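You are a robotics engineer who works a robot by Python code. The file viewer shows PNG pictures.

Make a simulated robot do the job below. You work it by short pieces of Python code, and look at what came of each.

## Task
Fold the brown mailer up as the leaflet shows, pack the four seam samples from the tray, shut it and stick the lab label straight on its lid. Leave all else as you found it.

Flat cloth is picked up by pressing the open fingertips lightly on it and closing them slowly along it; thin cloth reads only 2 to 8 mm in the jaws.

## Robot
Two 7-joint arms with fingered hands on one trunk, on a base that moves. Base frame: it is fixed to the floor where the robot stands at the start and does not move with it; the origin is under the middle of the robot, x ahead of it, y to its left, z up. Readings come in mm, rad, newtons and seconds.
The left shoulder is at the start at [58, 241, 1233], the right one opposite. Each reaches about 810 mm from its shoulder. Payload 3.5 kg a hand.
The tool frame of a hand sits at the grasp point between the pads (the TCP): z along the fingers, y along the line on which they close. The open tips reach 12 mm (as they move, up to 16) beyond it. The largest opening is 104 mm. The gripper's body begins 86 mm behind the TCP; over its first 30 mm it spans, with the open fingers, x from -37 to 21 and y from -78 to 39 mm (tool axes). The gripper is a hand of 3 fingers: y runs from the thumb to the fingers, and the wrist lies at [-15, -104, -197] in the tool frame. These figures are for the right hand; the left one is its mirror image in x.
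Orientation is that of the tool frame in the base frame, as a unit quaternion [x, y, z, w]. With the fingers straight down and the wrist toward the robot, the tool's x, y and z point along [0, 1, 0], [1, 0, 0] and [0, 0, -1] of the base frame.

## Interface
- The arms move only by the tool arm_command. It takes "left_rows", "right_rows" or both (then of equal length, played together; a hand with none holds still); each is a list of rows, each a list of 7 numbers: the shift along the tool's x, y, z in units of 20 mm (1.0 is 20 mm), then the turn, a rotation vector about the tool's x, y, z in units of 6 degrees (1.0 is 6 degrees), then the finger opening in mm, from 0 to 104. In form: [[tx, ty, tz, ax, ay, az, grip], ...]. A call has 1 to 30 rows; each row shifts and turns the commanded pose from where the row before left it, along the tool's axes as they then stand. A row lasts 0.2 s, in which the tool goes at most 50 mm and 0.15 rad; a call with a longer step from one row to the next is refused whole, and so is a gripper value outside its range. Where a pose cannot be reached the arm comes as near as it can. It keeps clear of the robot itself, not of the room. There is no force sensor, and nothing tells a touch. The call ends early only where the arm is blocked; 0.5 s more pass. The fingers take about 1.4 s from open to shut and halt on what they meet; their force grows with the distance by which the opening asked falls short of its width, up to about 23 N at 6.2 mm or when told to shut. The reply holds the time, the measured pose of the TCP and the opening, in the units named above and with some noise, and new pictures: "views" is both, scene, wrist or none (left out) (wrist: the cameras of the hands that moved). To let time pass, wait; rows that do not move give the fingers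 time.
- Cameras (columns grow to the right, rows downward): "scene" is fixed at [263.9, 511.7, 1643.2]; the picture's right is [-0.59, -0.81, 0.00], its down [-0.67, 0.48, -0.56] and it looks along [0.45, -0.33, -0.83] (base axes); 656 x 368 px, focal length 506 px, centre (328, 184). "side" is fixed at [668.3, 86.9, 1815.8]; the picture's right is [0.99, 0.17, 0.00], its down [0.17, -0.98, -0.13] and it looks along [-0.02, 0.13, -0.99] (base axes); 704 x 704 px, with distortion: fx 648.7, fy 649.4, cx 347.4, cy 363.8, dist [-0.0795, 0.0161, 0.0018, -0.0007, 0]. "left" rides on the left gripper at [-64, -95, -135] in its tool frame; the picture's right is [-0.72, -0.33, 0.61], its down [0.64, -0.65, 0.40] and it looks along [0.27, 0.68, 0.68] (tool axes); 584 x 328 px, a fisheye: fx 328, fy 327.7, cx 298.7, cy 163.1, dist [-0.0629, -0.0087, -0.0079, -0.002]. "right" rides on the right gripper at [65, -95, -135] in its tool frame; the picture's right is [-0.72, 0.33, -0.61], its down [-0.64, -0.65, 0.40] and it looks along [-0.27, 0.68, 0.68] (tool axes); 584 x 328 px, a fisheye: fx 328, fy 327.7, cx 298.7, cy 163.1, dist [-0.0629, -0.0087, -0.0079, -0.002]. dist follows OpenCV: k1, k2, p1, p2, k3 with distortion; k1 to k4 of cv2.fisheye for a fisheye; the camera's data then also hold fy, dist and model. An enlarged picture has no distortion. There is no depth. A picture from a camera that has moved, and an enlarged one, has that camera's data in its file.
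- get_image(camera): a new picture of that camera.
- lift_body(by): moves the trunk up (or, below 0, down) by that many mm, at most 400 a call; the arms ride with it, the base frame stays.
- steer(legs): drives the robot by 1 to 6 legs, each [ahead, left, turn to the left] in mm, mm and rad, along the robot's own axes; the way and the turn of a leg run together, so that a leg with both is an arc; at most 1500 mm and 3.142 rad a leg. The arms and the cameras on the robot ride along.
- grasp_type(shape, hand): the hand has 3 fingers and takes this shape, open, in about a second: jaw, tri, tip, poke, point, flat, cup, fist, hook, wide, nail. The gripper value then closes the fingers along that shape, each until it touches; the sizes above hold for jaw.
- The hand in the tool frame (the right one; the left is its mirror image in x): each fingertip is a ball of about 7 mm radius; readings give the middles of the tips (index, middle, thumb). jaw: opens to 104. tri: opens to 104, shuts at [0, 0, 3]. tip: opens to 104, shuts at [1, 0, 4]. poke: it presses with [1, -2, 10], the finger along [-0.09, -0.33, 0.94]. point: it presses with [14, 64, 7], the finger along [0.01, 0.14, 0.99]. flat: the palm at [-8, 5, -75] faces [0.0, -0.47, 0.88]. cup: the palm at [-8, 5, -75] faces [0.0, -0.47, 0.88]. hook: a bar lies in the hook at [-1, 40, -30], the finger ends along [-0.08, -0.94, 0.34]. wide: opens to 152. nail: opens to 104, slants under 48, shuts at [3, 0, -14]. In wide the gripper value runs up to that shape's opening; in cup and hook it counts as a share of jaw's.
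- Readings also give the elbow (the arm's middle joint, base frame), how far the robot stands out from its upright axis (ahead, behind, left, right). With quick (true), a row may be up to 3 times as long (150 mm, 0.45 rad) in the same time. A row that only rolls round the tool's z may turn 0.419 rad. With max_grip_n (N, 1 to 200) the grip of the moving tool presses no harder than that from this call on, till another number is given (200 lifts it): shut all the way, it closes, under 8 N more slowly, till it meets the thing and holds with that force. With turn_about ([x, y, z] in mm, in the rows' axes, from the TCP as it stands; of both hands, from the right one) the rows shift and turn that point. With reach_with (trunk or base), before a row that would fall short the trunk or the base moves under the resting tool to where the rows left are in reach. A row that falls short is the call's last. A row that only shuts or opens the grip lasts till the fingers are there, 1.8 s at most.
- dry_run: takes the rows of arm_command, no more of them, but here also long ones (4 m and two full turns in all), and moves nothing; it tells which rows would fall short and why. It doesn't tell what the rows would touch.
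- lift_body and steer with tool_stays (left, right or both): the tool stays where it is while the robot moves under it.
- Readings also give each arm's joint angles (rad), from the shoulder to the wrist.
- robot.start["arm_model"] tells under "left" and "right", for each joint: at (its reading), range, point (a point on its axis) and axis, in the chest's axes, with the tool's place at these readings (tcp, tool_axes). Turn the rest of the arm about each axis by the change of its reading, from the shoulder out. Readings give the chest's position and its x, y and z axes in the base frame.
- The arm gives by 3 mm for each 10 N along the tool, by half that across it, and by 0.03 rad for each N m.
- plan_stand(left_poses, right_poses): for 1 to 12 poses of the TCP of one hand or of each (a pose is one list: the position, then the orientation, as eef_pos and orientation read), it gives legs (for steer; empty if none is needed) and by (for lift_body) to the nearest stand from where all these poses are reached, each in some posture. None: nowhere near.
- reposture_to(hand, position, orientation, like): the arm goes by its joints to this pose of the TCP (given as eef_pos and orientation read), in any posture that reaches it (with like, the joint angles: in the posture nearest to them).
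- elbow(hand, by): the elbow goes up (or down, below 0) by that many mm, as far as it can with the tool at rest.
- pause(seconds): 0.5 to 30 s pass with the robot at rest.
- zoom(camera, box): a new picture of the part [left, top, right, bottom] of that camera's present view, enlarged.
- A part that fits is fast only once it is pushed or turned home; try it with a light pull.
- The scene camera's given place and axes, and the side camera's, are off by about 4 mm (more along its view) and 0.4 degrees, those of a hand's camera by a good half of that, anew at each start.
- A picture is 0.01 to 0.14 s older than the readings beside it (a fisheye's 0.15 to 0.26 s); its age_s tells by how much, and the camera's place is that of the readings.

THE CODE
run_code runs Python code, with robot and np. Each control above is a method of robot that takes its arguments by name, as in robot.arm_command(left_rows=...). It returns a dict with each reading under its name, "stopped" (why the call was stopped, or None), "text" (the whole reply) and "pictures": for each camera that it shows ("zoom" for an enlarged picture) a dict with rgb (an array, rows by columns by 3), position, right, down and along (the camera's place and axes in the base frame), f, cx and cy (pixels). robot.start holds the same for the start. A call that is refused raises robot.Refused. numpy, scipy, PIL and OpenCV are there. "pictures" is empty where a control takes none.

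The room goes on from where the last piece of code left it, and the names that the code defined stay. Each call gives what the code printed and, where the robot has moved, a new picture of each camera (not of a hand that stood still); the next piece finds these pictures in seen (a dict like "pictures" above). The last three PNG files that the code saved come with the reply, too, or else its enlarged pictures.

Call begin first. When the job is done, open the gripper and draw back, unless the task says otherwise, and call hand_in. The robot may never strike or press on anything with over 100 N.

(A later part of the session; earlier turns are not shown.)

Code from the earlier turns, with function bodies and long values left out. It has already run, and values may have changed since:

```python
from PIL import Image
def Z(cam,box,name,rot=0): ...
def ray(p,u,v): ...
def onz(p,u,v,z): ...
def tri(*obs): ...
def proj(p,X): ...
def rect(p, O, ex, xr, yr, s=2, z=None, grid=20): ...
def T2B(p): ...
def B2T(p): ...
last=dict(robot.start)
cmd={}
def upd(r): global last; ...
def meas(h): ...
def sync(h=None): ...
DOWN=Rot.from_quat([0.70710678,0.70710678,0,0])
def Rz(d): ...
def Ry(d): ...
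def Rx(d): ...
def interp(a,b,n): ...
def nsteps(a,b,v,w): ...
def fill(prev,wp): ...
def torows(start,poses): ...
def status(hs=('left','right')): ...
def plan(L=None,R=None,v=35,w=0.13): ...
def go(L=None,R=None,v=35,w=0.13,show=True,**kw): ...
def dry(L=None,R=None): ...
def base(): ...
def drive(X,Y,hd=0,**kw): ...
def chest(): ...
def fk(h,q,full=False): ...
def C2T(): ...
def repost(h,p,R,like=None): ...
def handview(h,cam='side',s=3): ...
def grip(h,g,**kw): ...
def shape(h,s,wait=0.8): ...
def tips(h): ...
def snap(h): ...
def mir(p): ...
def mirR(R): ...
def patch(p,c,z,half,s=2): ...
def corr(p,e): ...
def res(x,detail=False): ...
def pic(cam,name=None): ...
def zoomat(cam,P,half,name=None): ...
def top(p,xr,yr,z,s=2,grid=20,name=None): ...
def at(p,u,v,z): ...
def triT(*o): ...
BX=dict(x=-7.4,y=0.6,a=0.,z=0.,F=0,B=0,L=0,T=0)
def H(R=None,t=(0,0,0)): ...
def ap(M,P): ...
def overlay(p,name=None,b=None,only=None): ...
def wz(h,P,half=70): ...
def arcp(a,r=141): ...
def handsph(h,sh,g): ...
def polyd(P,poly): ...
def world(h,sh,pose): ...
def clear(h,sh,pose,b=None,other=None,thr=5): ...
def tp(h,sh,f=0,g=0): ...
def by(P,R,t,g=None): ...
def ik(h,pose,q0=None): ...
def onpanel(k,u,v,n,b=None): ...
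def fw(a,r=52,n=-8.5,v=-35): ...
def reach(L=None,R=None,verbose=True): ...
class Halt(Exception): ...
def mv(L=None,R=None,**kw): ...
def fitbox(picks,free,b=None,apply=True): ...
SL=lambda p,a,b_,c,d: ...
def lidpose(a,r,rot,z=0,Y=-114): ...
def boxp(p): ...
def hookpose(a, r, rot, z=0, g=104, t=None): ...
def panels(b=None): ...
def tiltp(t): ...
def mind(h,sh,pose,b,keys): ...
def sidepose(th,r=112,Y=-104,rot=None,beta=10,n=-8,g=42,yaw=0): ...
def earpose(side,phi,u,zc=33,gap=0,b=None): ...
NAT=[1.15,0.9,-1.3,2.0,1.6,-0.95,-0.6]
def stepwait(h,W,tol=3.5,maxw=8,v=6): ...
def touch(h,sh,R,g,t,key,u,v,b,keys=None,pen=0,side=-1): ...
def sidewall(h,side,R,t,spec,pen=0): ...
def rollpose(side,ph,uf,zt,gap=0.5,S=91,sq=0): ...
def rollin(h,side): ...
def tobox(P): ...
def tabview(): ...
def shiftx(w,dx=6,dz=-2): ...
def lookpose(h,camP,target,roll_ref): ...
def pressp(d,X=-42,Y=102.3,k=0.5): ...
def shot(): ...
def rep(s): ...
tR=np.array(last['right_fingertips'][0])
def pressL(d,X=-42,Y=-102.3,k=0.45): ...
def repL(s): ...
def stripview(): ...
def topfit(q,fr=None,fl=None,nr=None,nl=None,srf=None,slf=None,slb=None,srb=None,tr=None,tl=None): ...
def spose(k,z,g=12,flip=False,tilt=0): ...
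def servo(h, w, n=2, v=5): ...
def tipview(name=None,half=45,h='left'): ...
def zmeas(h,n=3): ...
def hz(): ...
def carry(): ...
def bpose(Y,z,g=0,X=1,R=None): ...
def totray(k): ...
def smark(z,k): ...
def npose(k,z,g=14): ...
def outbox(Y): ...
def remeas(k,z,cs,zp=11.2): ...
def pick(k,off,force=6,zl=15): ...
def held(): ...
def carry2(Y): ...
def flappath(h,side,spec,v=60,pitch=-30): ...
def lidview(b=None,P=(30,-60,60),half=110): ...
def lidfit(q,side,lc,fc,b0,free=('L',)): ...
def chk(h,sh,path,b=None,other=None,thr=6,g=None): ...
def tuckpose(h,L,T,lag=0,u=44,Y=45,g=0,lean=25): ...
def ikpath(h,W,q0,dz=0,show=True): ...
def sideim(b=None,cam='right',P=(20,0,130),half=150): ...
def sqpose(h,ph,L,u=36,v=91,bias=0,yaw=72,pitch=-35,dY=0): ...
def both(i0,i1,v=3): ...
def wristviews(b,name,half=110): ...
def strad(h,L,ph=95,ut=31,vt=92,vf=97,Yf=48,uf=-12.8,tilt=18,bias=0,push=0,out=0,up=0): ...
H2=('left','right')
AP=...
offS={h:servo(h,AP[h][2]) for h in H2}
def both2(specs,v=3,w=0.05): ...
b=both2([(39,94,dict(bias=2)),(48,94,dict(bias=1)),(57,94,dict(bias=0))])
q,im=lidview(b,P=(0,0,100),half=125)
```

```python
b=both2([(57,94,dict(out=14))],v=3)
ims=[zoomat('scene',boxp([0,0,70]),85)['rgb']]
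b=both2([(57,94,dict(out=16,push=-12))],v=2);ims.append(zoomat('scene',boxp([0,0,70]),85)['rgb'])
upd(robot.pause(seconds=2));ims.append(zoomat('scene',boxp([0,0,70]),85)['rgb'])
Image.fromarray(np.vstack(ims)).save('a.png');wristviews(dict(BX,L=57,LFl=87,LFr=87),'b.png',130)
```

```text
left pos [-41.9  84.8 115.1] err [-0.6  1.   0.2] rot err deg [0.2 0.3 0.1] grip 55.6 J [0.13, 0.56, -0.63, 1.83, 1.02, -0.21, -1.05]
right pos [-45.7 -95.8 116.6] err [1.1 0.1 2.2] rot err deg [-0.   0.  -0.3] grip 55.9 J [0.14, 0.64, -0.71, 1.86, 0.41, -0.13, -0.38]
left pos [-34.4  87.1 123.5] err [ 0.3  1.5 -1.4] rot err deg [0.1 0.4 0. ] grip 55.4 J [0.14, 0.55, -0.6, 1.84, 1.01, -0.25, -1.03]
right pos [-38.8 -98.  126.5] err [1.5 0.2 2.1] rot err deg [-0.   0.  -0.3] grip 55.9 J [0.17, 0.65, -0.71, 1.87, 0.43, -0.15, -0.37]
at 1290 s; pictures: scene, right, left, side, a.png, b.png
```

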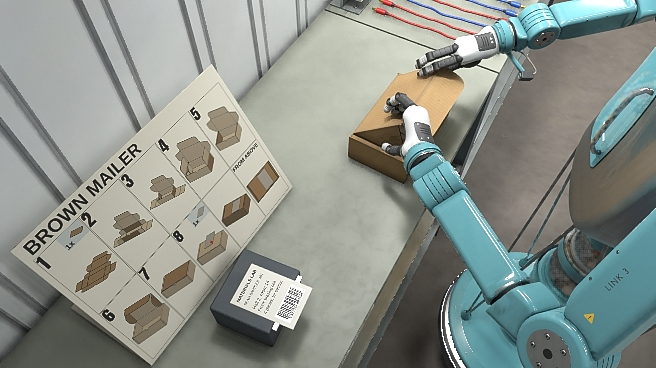

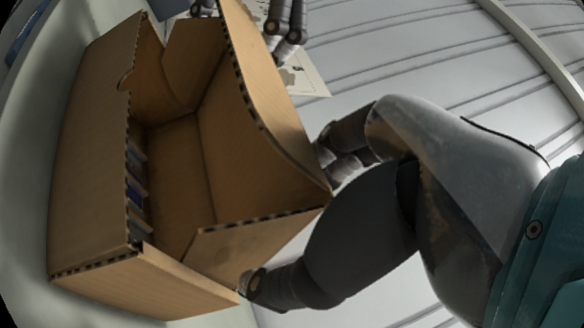

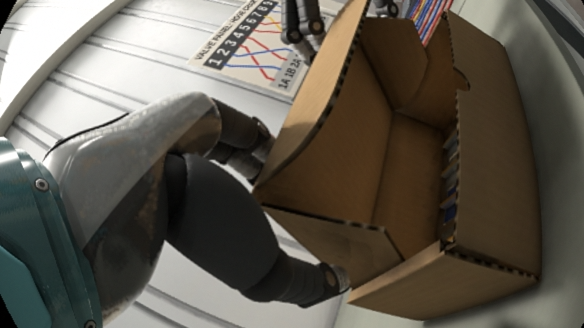

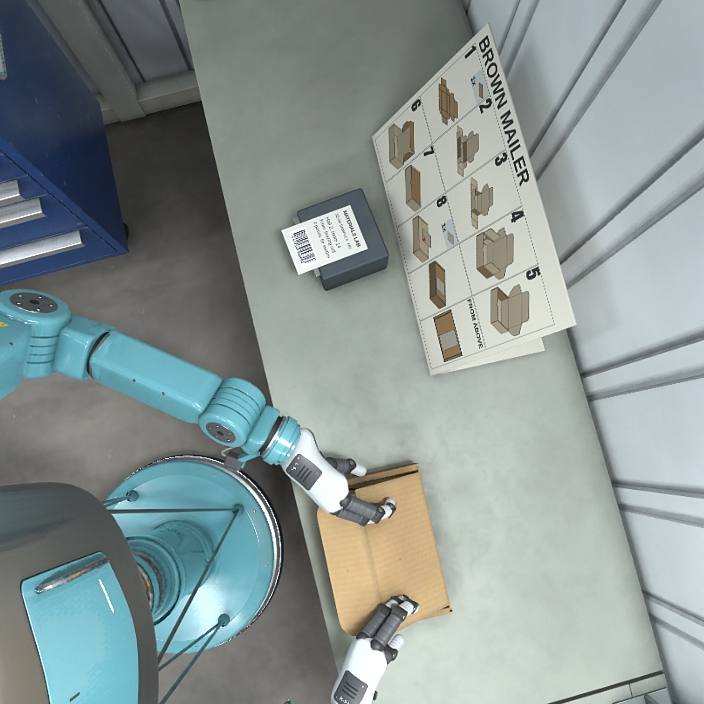

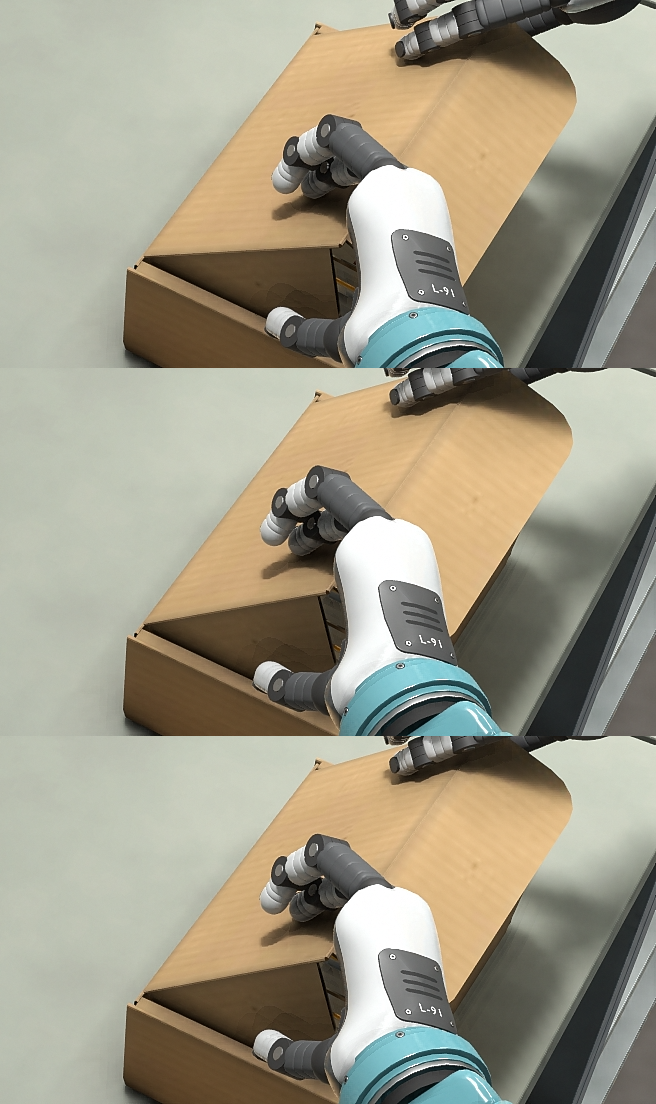

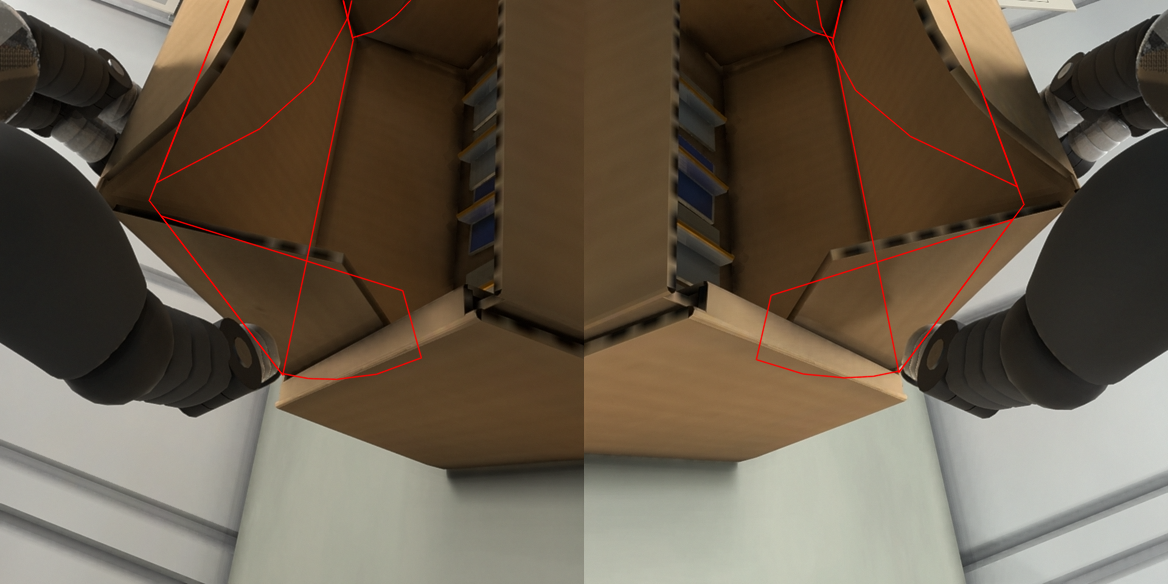

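```python
def one(h,specs,v=3,w=0.05):
    W=[strad(h,*s[:2],**s[2]) for s in specs]
    mv(**{h[0].upper():[(x[0]+offS[h],x[1],x[2]) for x,b in W]},v=v,w=w);return W[-1][1]
one('left',[(54,94,dict(out=16))])
one('right',[(54,94,dict(out=30,push=-25)),(54,94,dict(out=90,push=-45,up=10))],v=8)
c=cmd['right']
Rpk=Rz(BX['a']+80)*Ry(-20)*DOWN
mv(R=[(boxp([-10,-170,170]),Rpk,None)],v=15)
shape('right','poke',1.5);grip('right',0)
BX.update(L=54,LFl=87.5,LFr=87.5,B=90.5)
q=zoomat('side',boxp([0,0,100]),125,'a.png');overlay(q,'b.png',only=['L','T','B','F','Sl','Sr'])
zr=zoomat('right',boxp([-10,-98,80]),150);overlay(zr,'c.png',only=['L','LFr','T','B','F','Sr'])
```

```text
left pos [-37.5  87.1 120.4] err [1.2 1.4 1. ] rot err deg [ 0.2 -0.1  0.2] grip 56.4 J [0.12, 0.54, -0.57, 1.85, 0.98, -0.3, -0.99]
right pos [ -27.1 -172.9  162.2] err [ 0.8 -0.4  1.2] rot err deg [ 0.   0.2 -0.5] grip 55.8 J [0.31, 0.96, -0.79, 1.93, 0.64, -0.09, -0.26]
right pos [ -37.5 -175.8  172.3] err [ 1.8 -0.9  2.3] rot err deg [-0.2 -0.  -0.3] grip 55.8 J [1.84, 0.75, -2.55, 1.58, 0.39, 0.59, 0.92]
at 1299 s; pictures: scene, right, left, side, a.png, b.png, c.png
```

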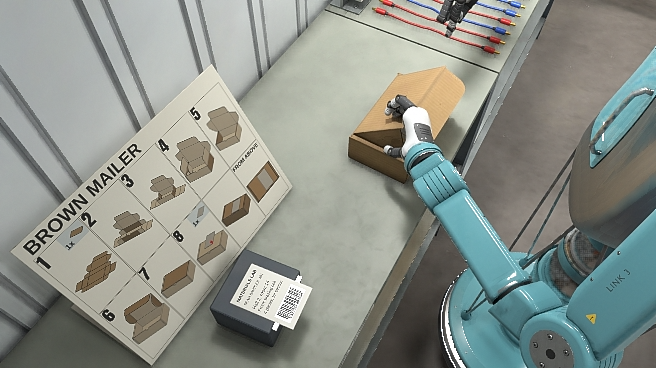

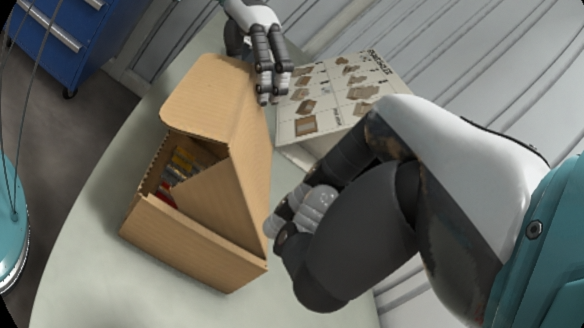

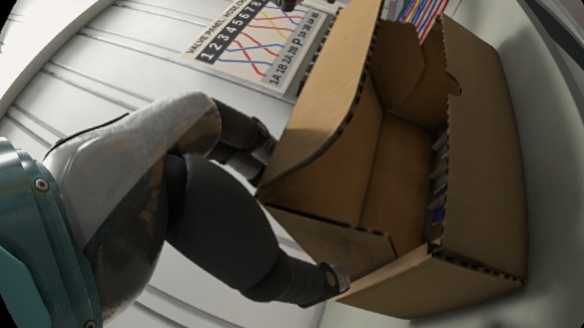

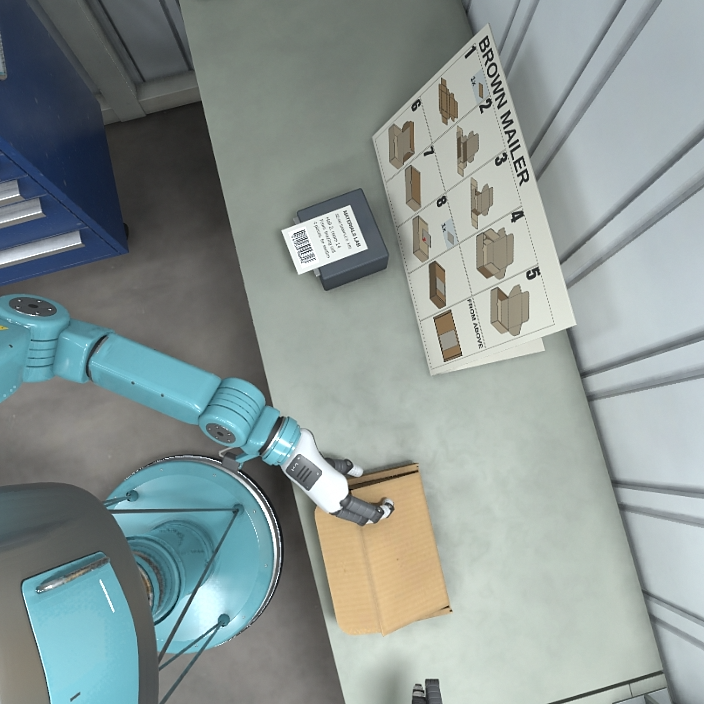

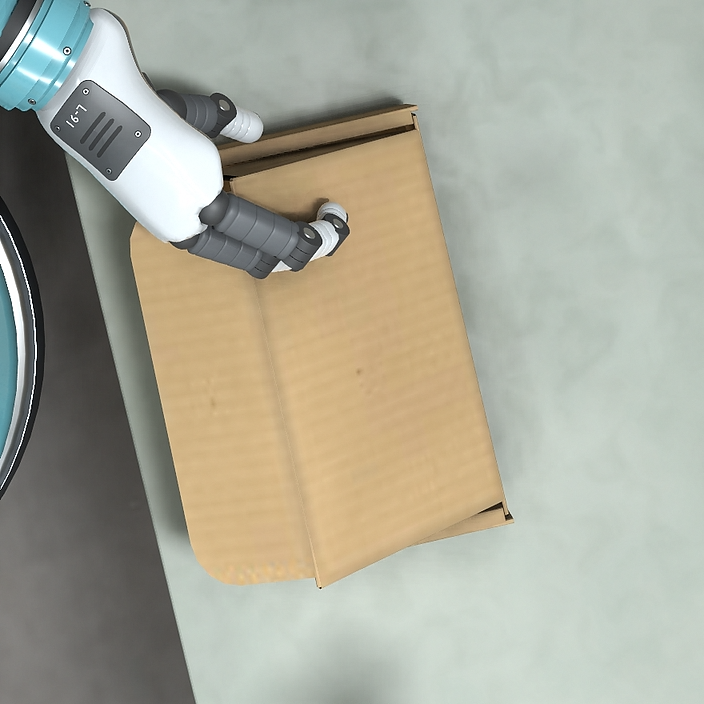

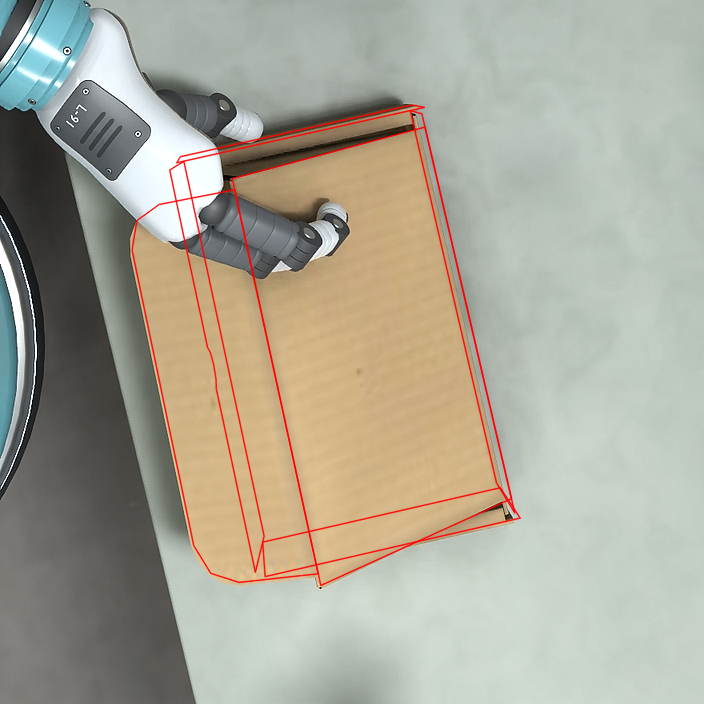

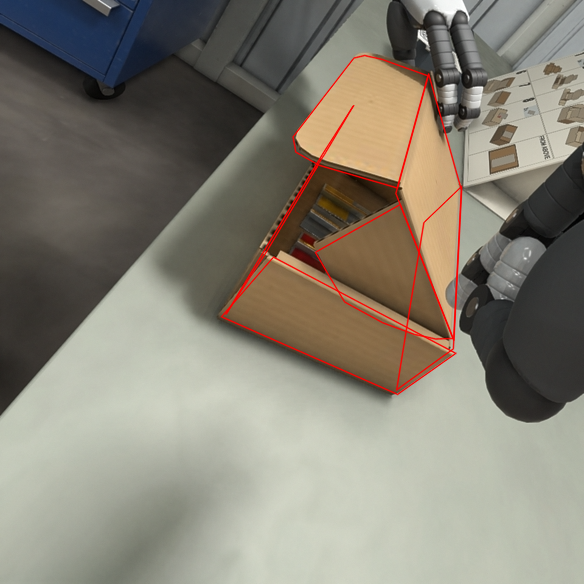

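```python
pk=topfit(q,None,None,None,None,None,None,(417,104),(514,521))+[(q,'L',(130.5,-98.2,0),(320,588)),(q,'L',(130.5,98.2,0),(231,179)),(q,'L',(0,98.2,0),(418,129)),(q,'L',(0,-98.2,0),(505,501)),
 (zr,'L',(130.5,-98.2,0),(399,187)),(zr,'LFr',(58.5,102,0),(313,247)),(zr,'Sr',(68.5,-68.2,-.7),(268,253)),(zr,'Sr',(0,-68.2,-.7),(219,315)),(zr,'Sr',(68.5,68.2,-.7),(453,351)),(zr,'T',(62,-73,0),(295,139))]
fitbox(pk,['x','y','a','L','B','T'])
tPK=np.array([1.4,-0.5,3.6])
def lidpress(th,v=58,Y=-15,pen=0,R=None):
    b=dict(BX,L=180-BX['B']-th);R=R or Rpk
    return touch('right','poke',R,0,tPK,'L',v,Y,b,['L'],pen)[0],b
Rtk=Rz(BX['a']-40)*Ry(-35)*DOWN
def tuckpush(th,T,u,Y=12,pen=0):
    b=dict(BX,L=180-BX['B']-th,T=T)
    return touch('left','point',Rtk,104,tR*[-1,1,1],'T',u,Y,b,['T'],pen)[0],b
TK=[(36,48,46),(36,57,46),(36,72,46),(36,87,46),(36,102,46),(31,102,46),(27,102,45),(22,102,37),(17,100,27)]
for s in TK:
    w,b=tuckpush(*s);wr,_=lidpress(s[0]);tip=onpanel('T',62,0,0,b)
    print(s,tobox(w[0]+w[1].apply(tR*[-1,1,1])),'tuck tip',tobox(tip)[[0,2]],clear('left','point',w,b,('poke',wr),thr=8),'|',clear('right','poke',wr,b,thr=10))
print(tobox(onpanel('F',68,30,0.75)))
print(ikpath('left',[tuckpush(*s)[0] for s in TK],NAT,0,False),ikpath('right',[lidpress(t)[0] for t in (40,30,20,10,0)],NAT,0,False))
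```

```text
{'x': -26.9, 'y': -5.1, 'a': -1.8, 'L': 51.5, 'B': 90.9, 'T': 64.8} res [ 1.  3.  1. -1. -0. -0. -0. -0.  0. -1. -0. -2. -0.  1.  1. -2. -0.  2. -3.  0. -1.  1. -0. -0.]
(36, 48, 46) [-85.5  12.  138.7] tuck tip [-100.6  132.6] T-I3 0.1 | L-I3 0.0
(36, 57, 46) [-84.   12.  131.9] tuck tip [-97.8 123.3] T-I3 0.1 | L-I3 0.0
(36, 72, 46) [-79.4  12.  121.5] tuck tip [-90.1 109.1] T-I3 0.1 | L-I3 0.0
(36, 87, 46) [-72.6  12.  112.7] tuck tip [-79.   97.3] T-I3 0.0 | L-I3 0.0
(36, 102, 46) [-64.1  12.  105.9] tuck tip [-65.2  88.9] T-I3 0.0 | L-I3 0.0
(31, 102, 46) [-67.2  12.   94.6] tuck tip [-66.4  77.4] T-I3 0.0 | L-I3 0.0
(27, 102, 45) [-68.8  12.   86.3] tuck tip [-66.7  68.1] T-I3 0.0 | L-I3 0.0
(22, 102, 37) [-68.8  12.   82.5] tuck tip [-66.1  56.6] T-I3 0.0 | L-I3 0.0
(17, 100, 27) [-69.8  12.   81.1] tuck tip [-66.7  45.4] T-I3 0.0 | L-I3 0.0
[-72.  -30.   68.6]
(0.44, np.float64(0.1), 0.05) (0.85, np.float64(0.1), 0.03)
at 1299 s; pictures: none, as the robot has not moved
```

```python
def lidpress(th,v=58,Y=-22,pen=0,R=None):
    b=dict(BX,L=180-BX['B']-th);R=R or Rpk
    return touch('right','poke',R,0,tPK,'L',v,Y,b,['L'],pen)[0],b
repost('right',boxp([0,-170,175]),Rpk,[0.7,0.6,-0.6,1.5,1.5,-1.1,-1.0])
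othL=('jaw',meas('left')[:2]+(56,))
pth=[(lidpress(38)[0][0]+[10,-10,35],Rpk,0),lidpress(42)[0]]
chk('right','poke',pth,other=othL,thr=4)
mv(R=pth,v=12);offR=servo('right',lidpress(42)[0]);print(offR)
def RP(th,pen=2.5,**k):
    w=lidpress(th,pen=pen,**k)[0];return (w[0]+offR,w[1],0)
mv(R=[RP(36)],v=2)
one('left',[(54,94,dict(out=24,push=-14))],v=3)
zl=zoomat('left',boxp([-20,60,95]),140);overlay(zl,'a.png',b=dict(BX,L=180-BX['B']-36),only=['L','LFl','T','B','F','Sl'])
```

```text
right pos [ -32.  -175.3  176.2] err [ 0.3 -0.3  1.2] rot err deg [ 0.   0.  -0.3] grip 0.0 J [0.57, 0.67, -0.47, 1.55, 1.66, -1.22, -1.1]
right pos [  0.6 -29.7 116.9] err [-0.4 -0.7  0.2] rot err deg [-0.2  0.1 -0.2] grip 0.0 J [0.68, 0.31, -0.66, 1.28, 1.42, -1.04, -1.09]
[0.5 1.  0.2]
right pos [ -2.2 -28.4 112. ] err [ 2.2 -0.6  1.5] rot err deg [ 0.1  0.  -0.4] grip 0.0 J [0.66, 0.31, -0.66, 1.29, 1.41, -1.03, -1.09]
left pos [-36.4  94.8 130.2] err [-0.2  1.1  1.4] rot err deg [0.1 0.2 0.1] grip 56.1 J [0.13, 0.57, -0.58, 1.87, 1.0, -0.28, -0.99]
at 1312 s; pictures: scene, right, left, side, a.png
```

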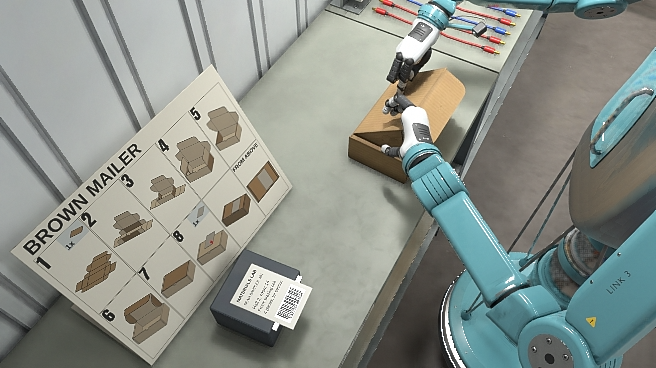

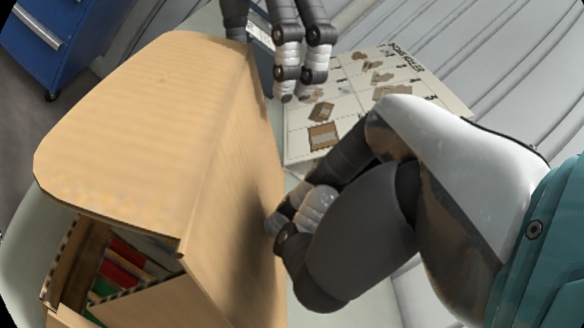

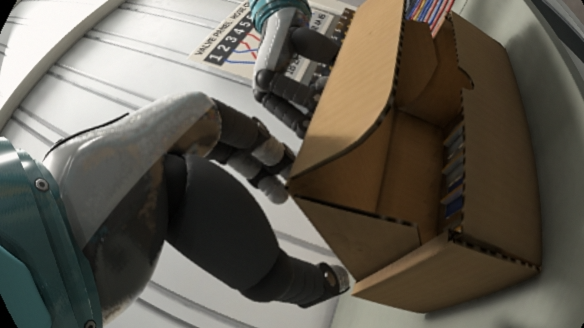

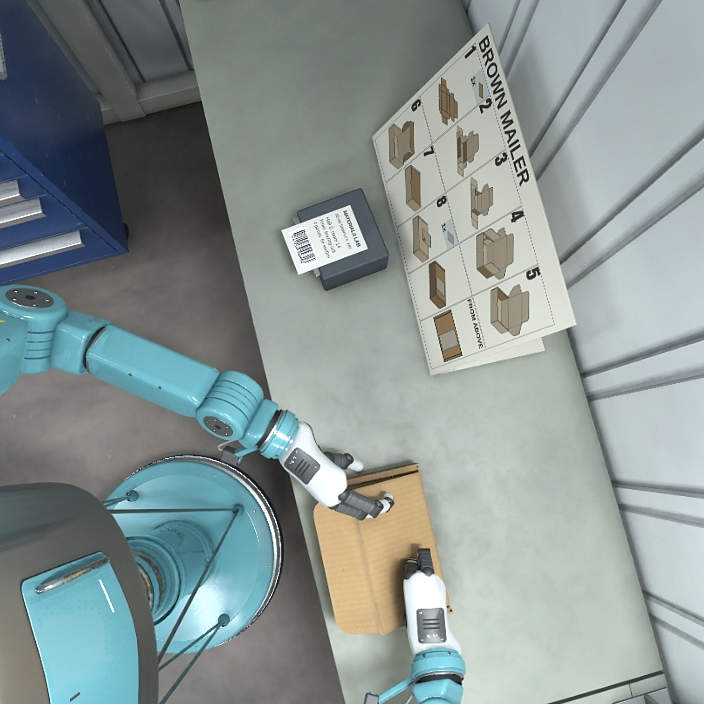

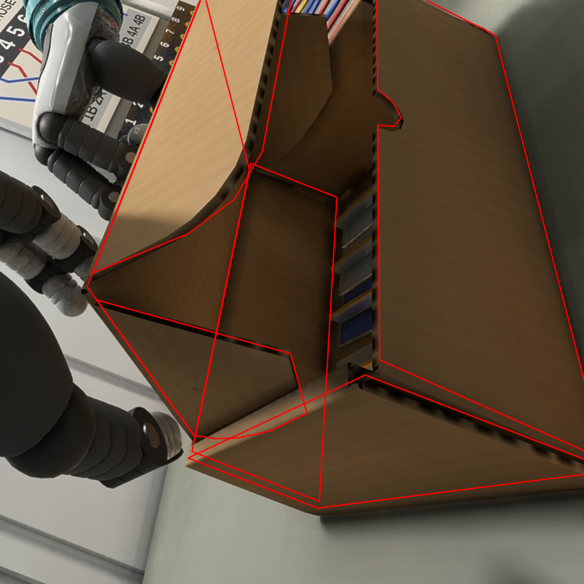

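```python
BX['L']=180-BX['B']-36
one('left',[(54,94,dict(out=90,push=-35,up=15))],v=10)
shape('left','point',1.3)
w0=tuckpush(36,50,46)[0]
pth=[(boxp([-130,150,165]),Rtk,104),(w0[0]+[-25,10,20],Rtk,104),w0]
othR=('poke',meas('right')[:2]+(0,))
chk('left','point',pth,other=othR,thr=4)
print(reach(pth+[tuckpush(*s)[0] for s in TK[2:]]))
mv(L=pth,v=14);offL=servo('left',w0);print(offL)
def LP(*s,**k):
    w=tuckpush(*s,**k)[0];return (w[0]+offL,w[1],104)
def tuckview(b,name='a.png'):
    zr=zoomat('right',boxp([-55,-60,85]),105);zl=zoomat('left',boxp([-62,-30,85]),105)
    o=['L','T','F','Sr']
    Image.fromarray(np.hstack([overlay(zr,b=b,only=o),overlay(zl,b=b,only=o)])).save(name);return zr,zl
zr,zl=tuckview(dict(BX))
```

```text
left pos [-32.9 159.6 153.8] err [ 1.5 -0.2 -0.8] rot err deg [0.1 0.2 0.1] grip 56.1 J [0.18, 0.86, -0.62, 1.92, 1.41, -0.17, -1.16]
True
left pos [-140.    52.6  105.2] err [ 1.2 -0.1 -0.9] rot err deg [ 0.3  0.1 -0.3] grip 0.0 J [-0.27, 0.31, -0.39, 2.07, 0.69, -0.44, -0.59]
[ 0.2 -0.7  0.3]
at 1325 s; pictures: scene, left, side, a.png
```

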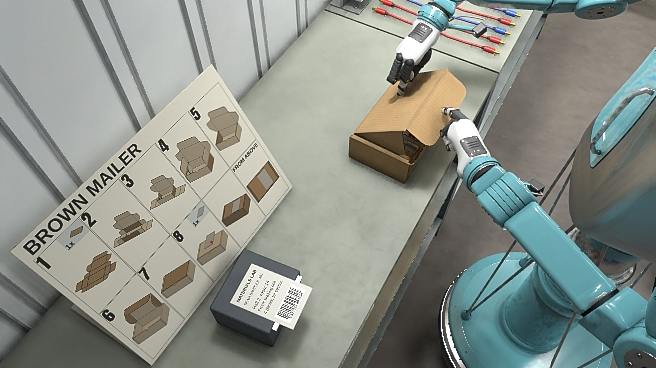

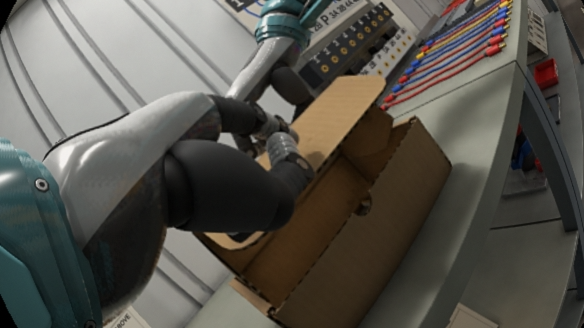

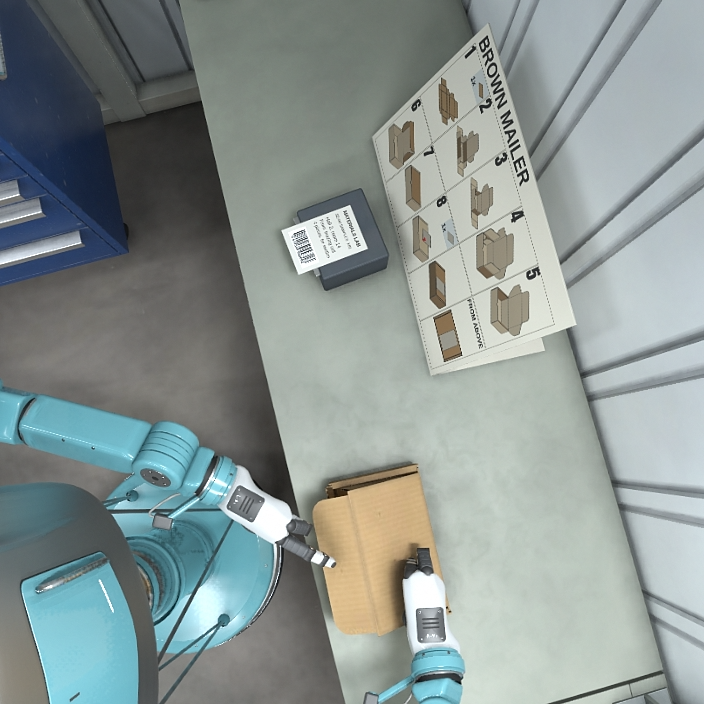

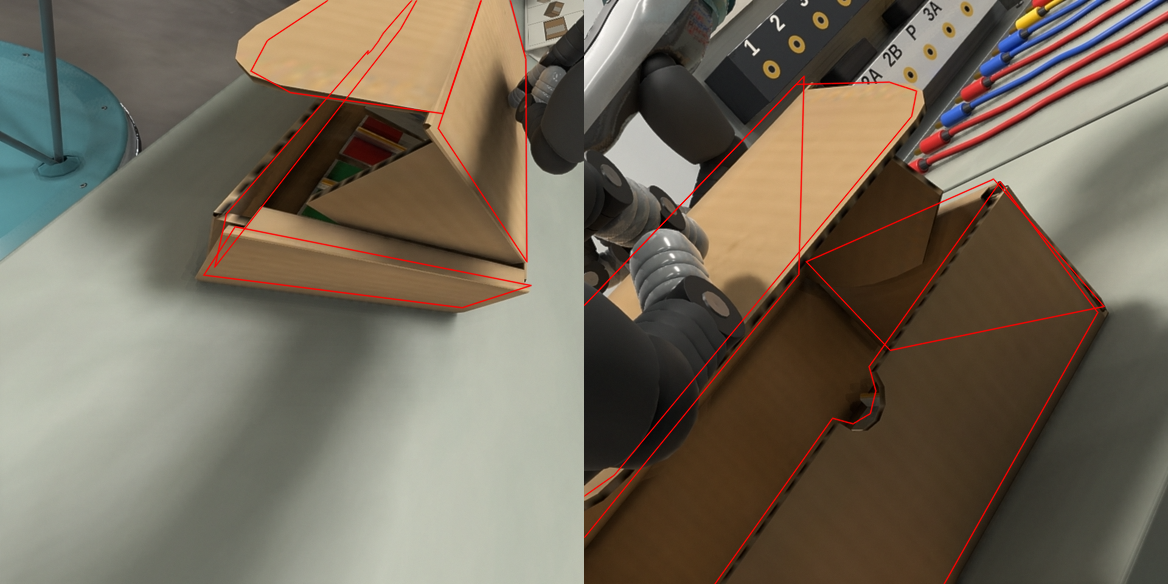

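```python
mv(L=[LP(35,62,46),LP(35,75,46),LP(35,88,46),LP(34.5,102,46)],v=3)
b=dict(BX,L=180-BX['B']-34.5,T=102);zr,zl=tuckview(b)
q=zoomat('side',boxp([0,0,100]),125);overlay(q,'b.png',b=b,only=['L','T','B','F','Sl','Sr'])
```

```text
left pos [-122.4   52.    72.1] err [-1.5  0.6  0.4] rot err deg [ 0.1 -0.4 -0.5] grip 95.9 J [-0.17, 0.36, -0.48, 1.89, 0.79, -0.31, -0.63]
at 1329 s; pictures: scene, left, side, a.png, b.png
```

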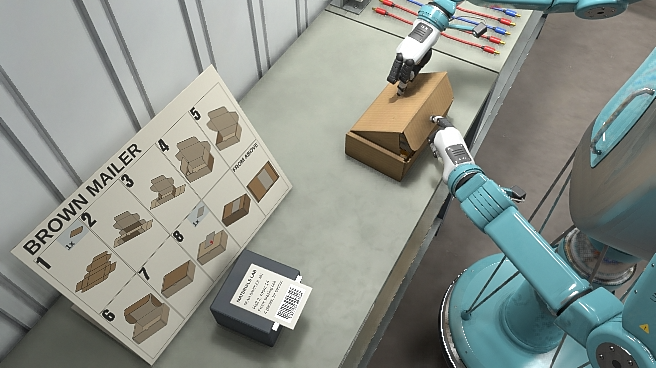

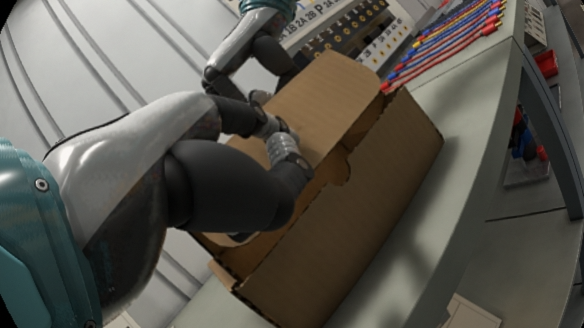

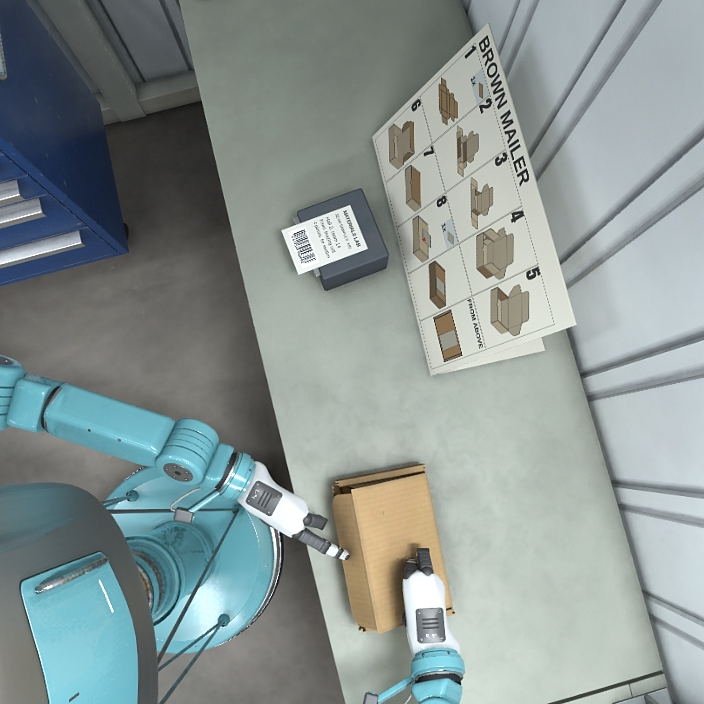

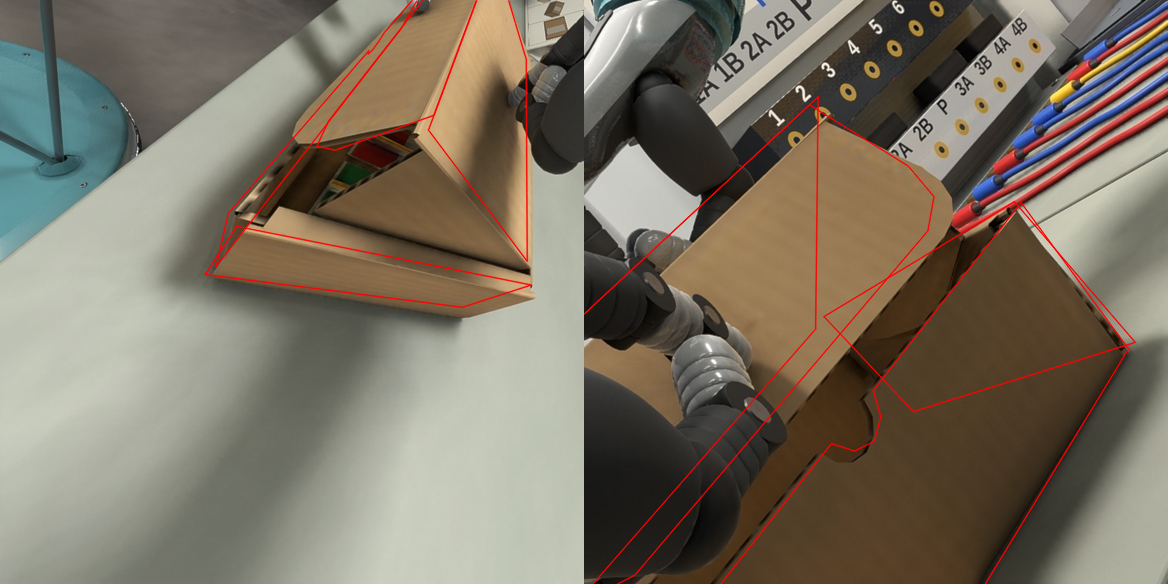

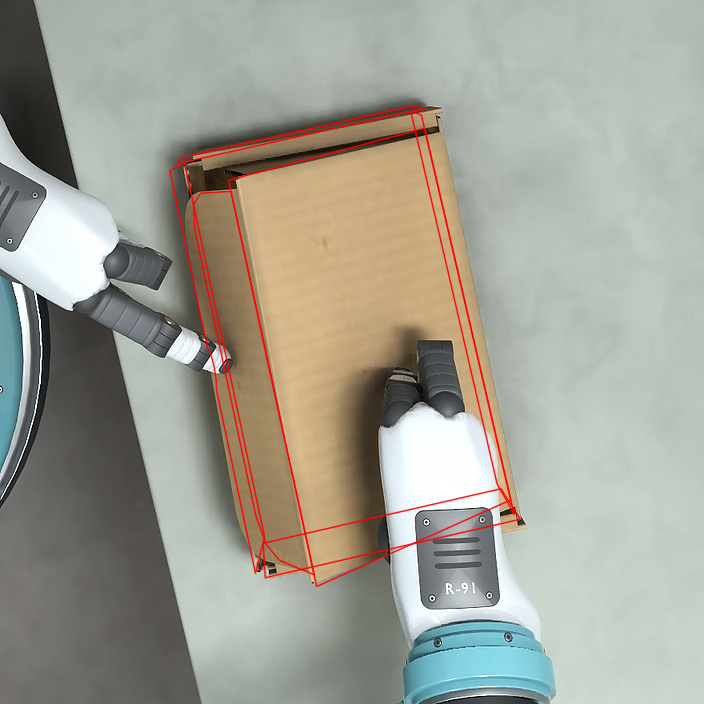

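```python
status()
pk=topfit(q,(257,569),(185,163),None,None,(269,578),(193,155),(442,108),(525,524))+[(q,'L',(130.5,-98.2,0),(314,584)),(q,'L',(130.5,98.2,0),(235,176)),(q,'L',(0,98.2,0),(441,131)),
 (zr,'L',(130.5,-98.2,0),(415,140)),(zr,'LFr',(58.5,102,0),(312,209)),(zr,'T',(62,-73,0),(295,133)),(zl,'T',(62,-73,0),(951-584,222)),(zl,'F',(68,105.5,0),(1012-584,209)),(zl,'F',(0,105.5,0),(1127-584,349))]
BX.update(L=59,T=92)
fitbox(pk,['x','y','a','L','B','T','F'])
print('theta',180-BX['B']-BX['L'],'tuck tip',tobox(onpanel('T',62,0,0)),'wall top inner',tobox(onpanel('F',68,0,.75)))
for h,k,t in (('right','L',tPK),('left','T',tR*[-1,1,1])):
    p,R=meas(h)[:2];print(h,ap(np.linalg.inv(panels()[k][0]),p+R.apply(t)),last[h+'_fingertips'][0])
zr,zl=tuckview(dict(BX))
```

```text
left pos [-122.4   52.    72.1] err [-1.5  0.6  0.4] rot err deg [ 0.1 -0.4 -0.5] grip 95.9 J [-0.17, 0.36, -0.48, 1.89, 0.79, -0.31, -0.63]
right pos [ -3.8 -29.1 111. ] err [ 0.5 -1.3  0.5] rot err deg [-0.1  0.1 -0.3] grip 0.0 J [0.66, 0.3, -0.67, 1.28, 1.41, -1.03, -1.1]
{'x': -21.8, 'y': -6.7, 'a': -3.5, 'L': 58.5, 'B': 90.6, 'T': 87.8, 'F': 85.6} res [  3.   1.   1.   2.  -1.  -2.  -2.   2.  -1.   2.   0.   2.  -2.  -1.   1.   1.  -0.  -0.  -4.  -2.   3.   4.   5. -24.  -0.  -0.   2.  -2.  -4.
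   2.]
theta 30.900000000000006 tuck tip [-79.8   0.   83.9] wall top inner [-71.2   0.   68.7]
right [ 61.  -20.3  -8.5] [1.6, 0.4, 3.3]
left [41.6 10.9 -4.4] [-13.8, 62.2, 0.2]
at 1329 s; pictures: a.png
```

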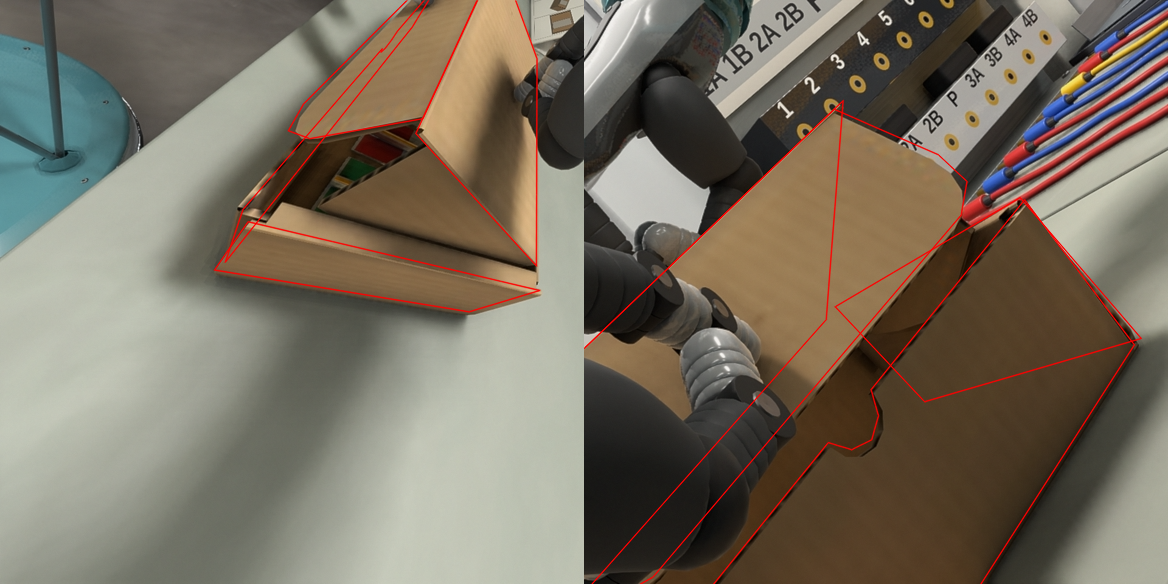

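```python
BX['T']=89
def backstop(pen=0,z=54,Y=10): return touch('right','poke',Rpk,0,tPK,'B',z,Y,BX,['B'],pen)[0]
wb=backstop(-5);c=cmd['right']
pth=[(c[0]+[8,0,14],None,None),(wb[0]+[3,0,40],None,None),wb]
chk('right','poke',pth,other=('point',meas('left')[:2]+(104,)),thr=3)
mv(R=pth[:1],v=2);zr,zl=tuckview(dict(BX),'a.png')
mv(R=pth[1:],v=8);offR=servo('right',wb);print(offR)
w=backstop(1.0);mv(R=[(w[0]+offR,w[1],0)],v=2)
zr,zl=tuckview(dict(BX),'b.png')
```

```text
right pos [  3.2 -28.5 124.5] err [-0.4 -0.7 -0. ] rot err deg [-0.   0.2 -0.3] grip 0.0 J [0.69, 0.3, -0.66, 1.28, 1.41, -1.05, -1.07]
right hand would fall short: row 2 (row 2: the arm is stretched; short by 11.0 mm and 0.0 rad; the last pose is in reach with the trunk moved by -100.0 mm; with reach_with the robot looks for a place from which the rows are in reach)
Traceback (most recent call last):
  File "code199", line 7, in <module>
    mv(R=pth[1:],v=8);offR=servo('right',wb);print(offR)
    ~~^^^^^^^^^^^^^^^
  File "code32", line 19, in mv
    if not reach(L,R): raise Halt('not in reach')
                       ^^^^^^^^^^^^^^^^^^^^^^^^^^
Halt: not in reach
at 1331 s; pictures: scene, right, left, side, a.png
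```

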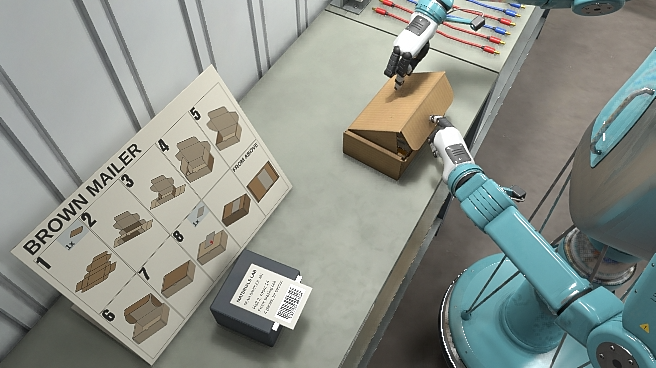

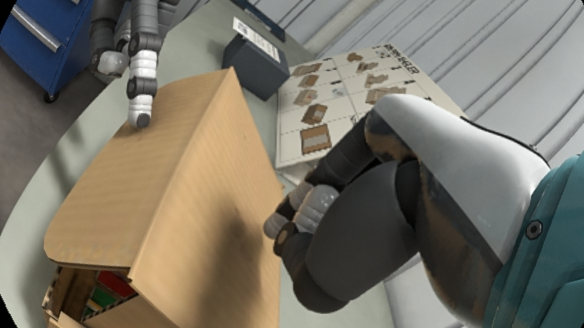

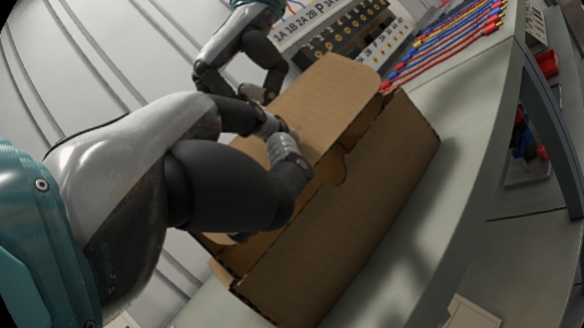

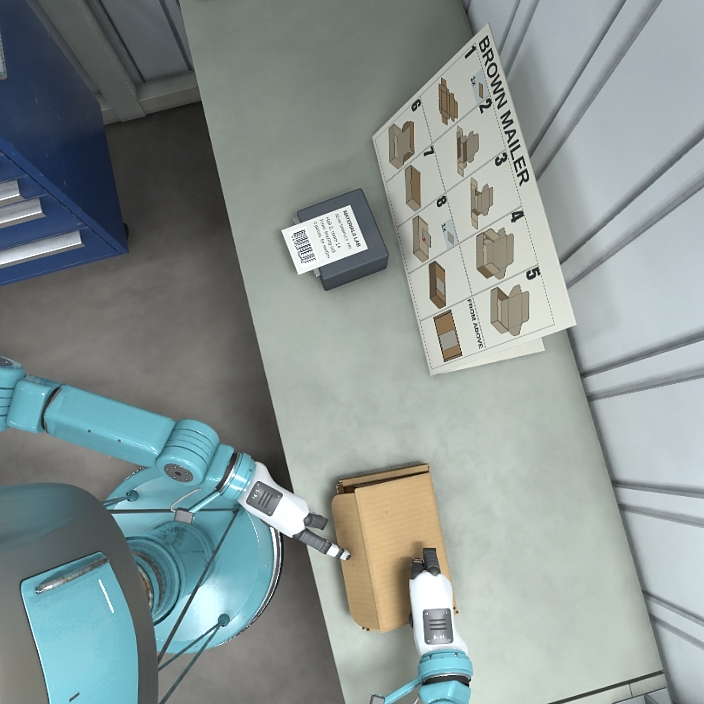

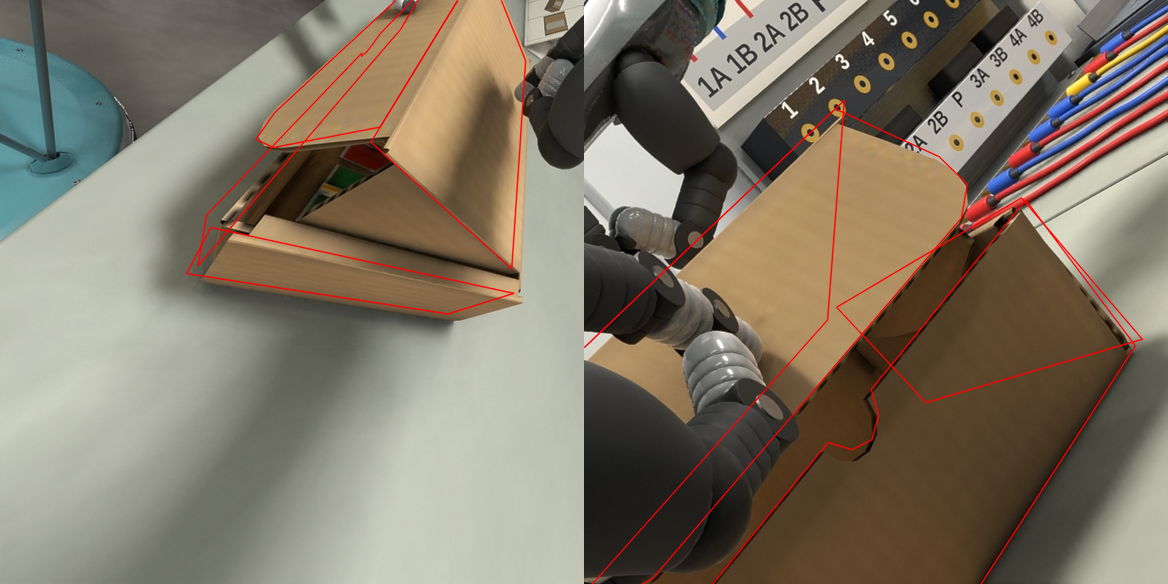

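```python
cl0,cr0=cmd['left'],cmd['right']
r=upd(robot.lift_body(by=-90,tool_stays='both'));print(r['stopped']);status();sync()
cmd['left']=(cmd['left'][0],cmd['left'][1],104.);cmd['right']=(cmd['right'][0],cmd['right'][1],0.)
q=zoomat('side',boxp([0,0,100]),125,'a.png');zr=zoomat('right',boxp([-45,-60,85]),115,'b.png');zl=zoomat('left',boxp([-55,-30,85]),105,'c.png')
```

```text
None
left pos [-121.7   51.6   72.9] err [-0.8  0.2  1.2] rot err deg [ 0.1 -0.2 -0.2] grip 96.2 J [-0.23, 0.23, -0.32, 2.27, 0.6, -0.67, -0.51]
right pos [  3.7 -28.7 124.8] err [ 0.  -0.9  0.3] rot err deg [-0.1  0.1 -0.3] grip 0.0 J [0.8, 0.4, -0.64, 1.61, 1.36, -1.15, -0.75]
at 1333 s; pictures: scene, left, side, a.png, b.png, c.png
```

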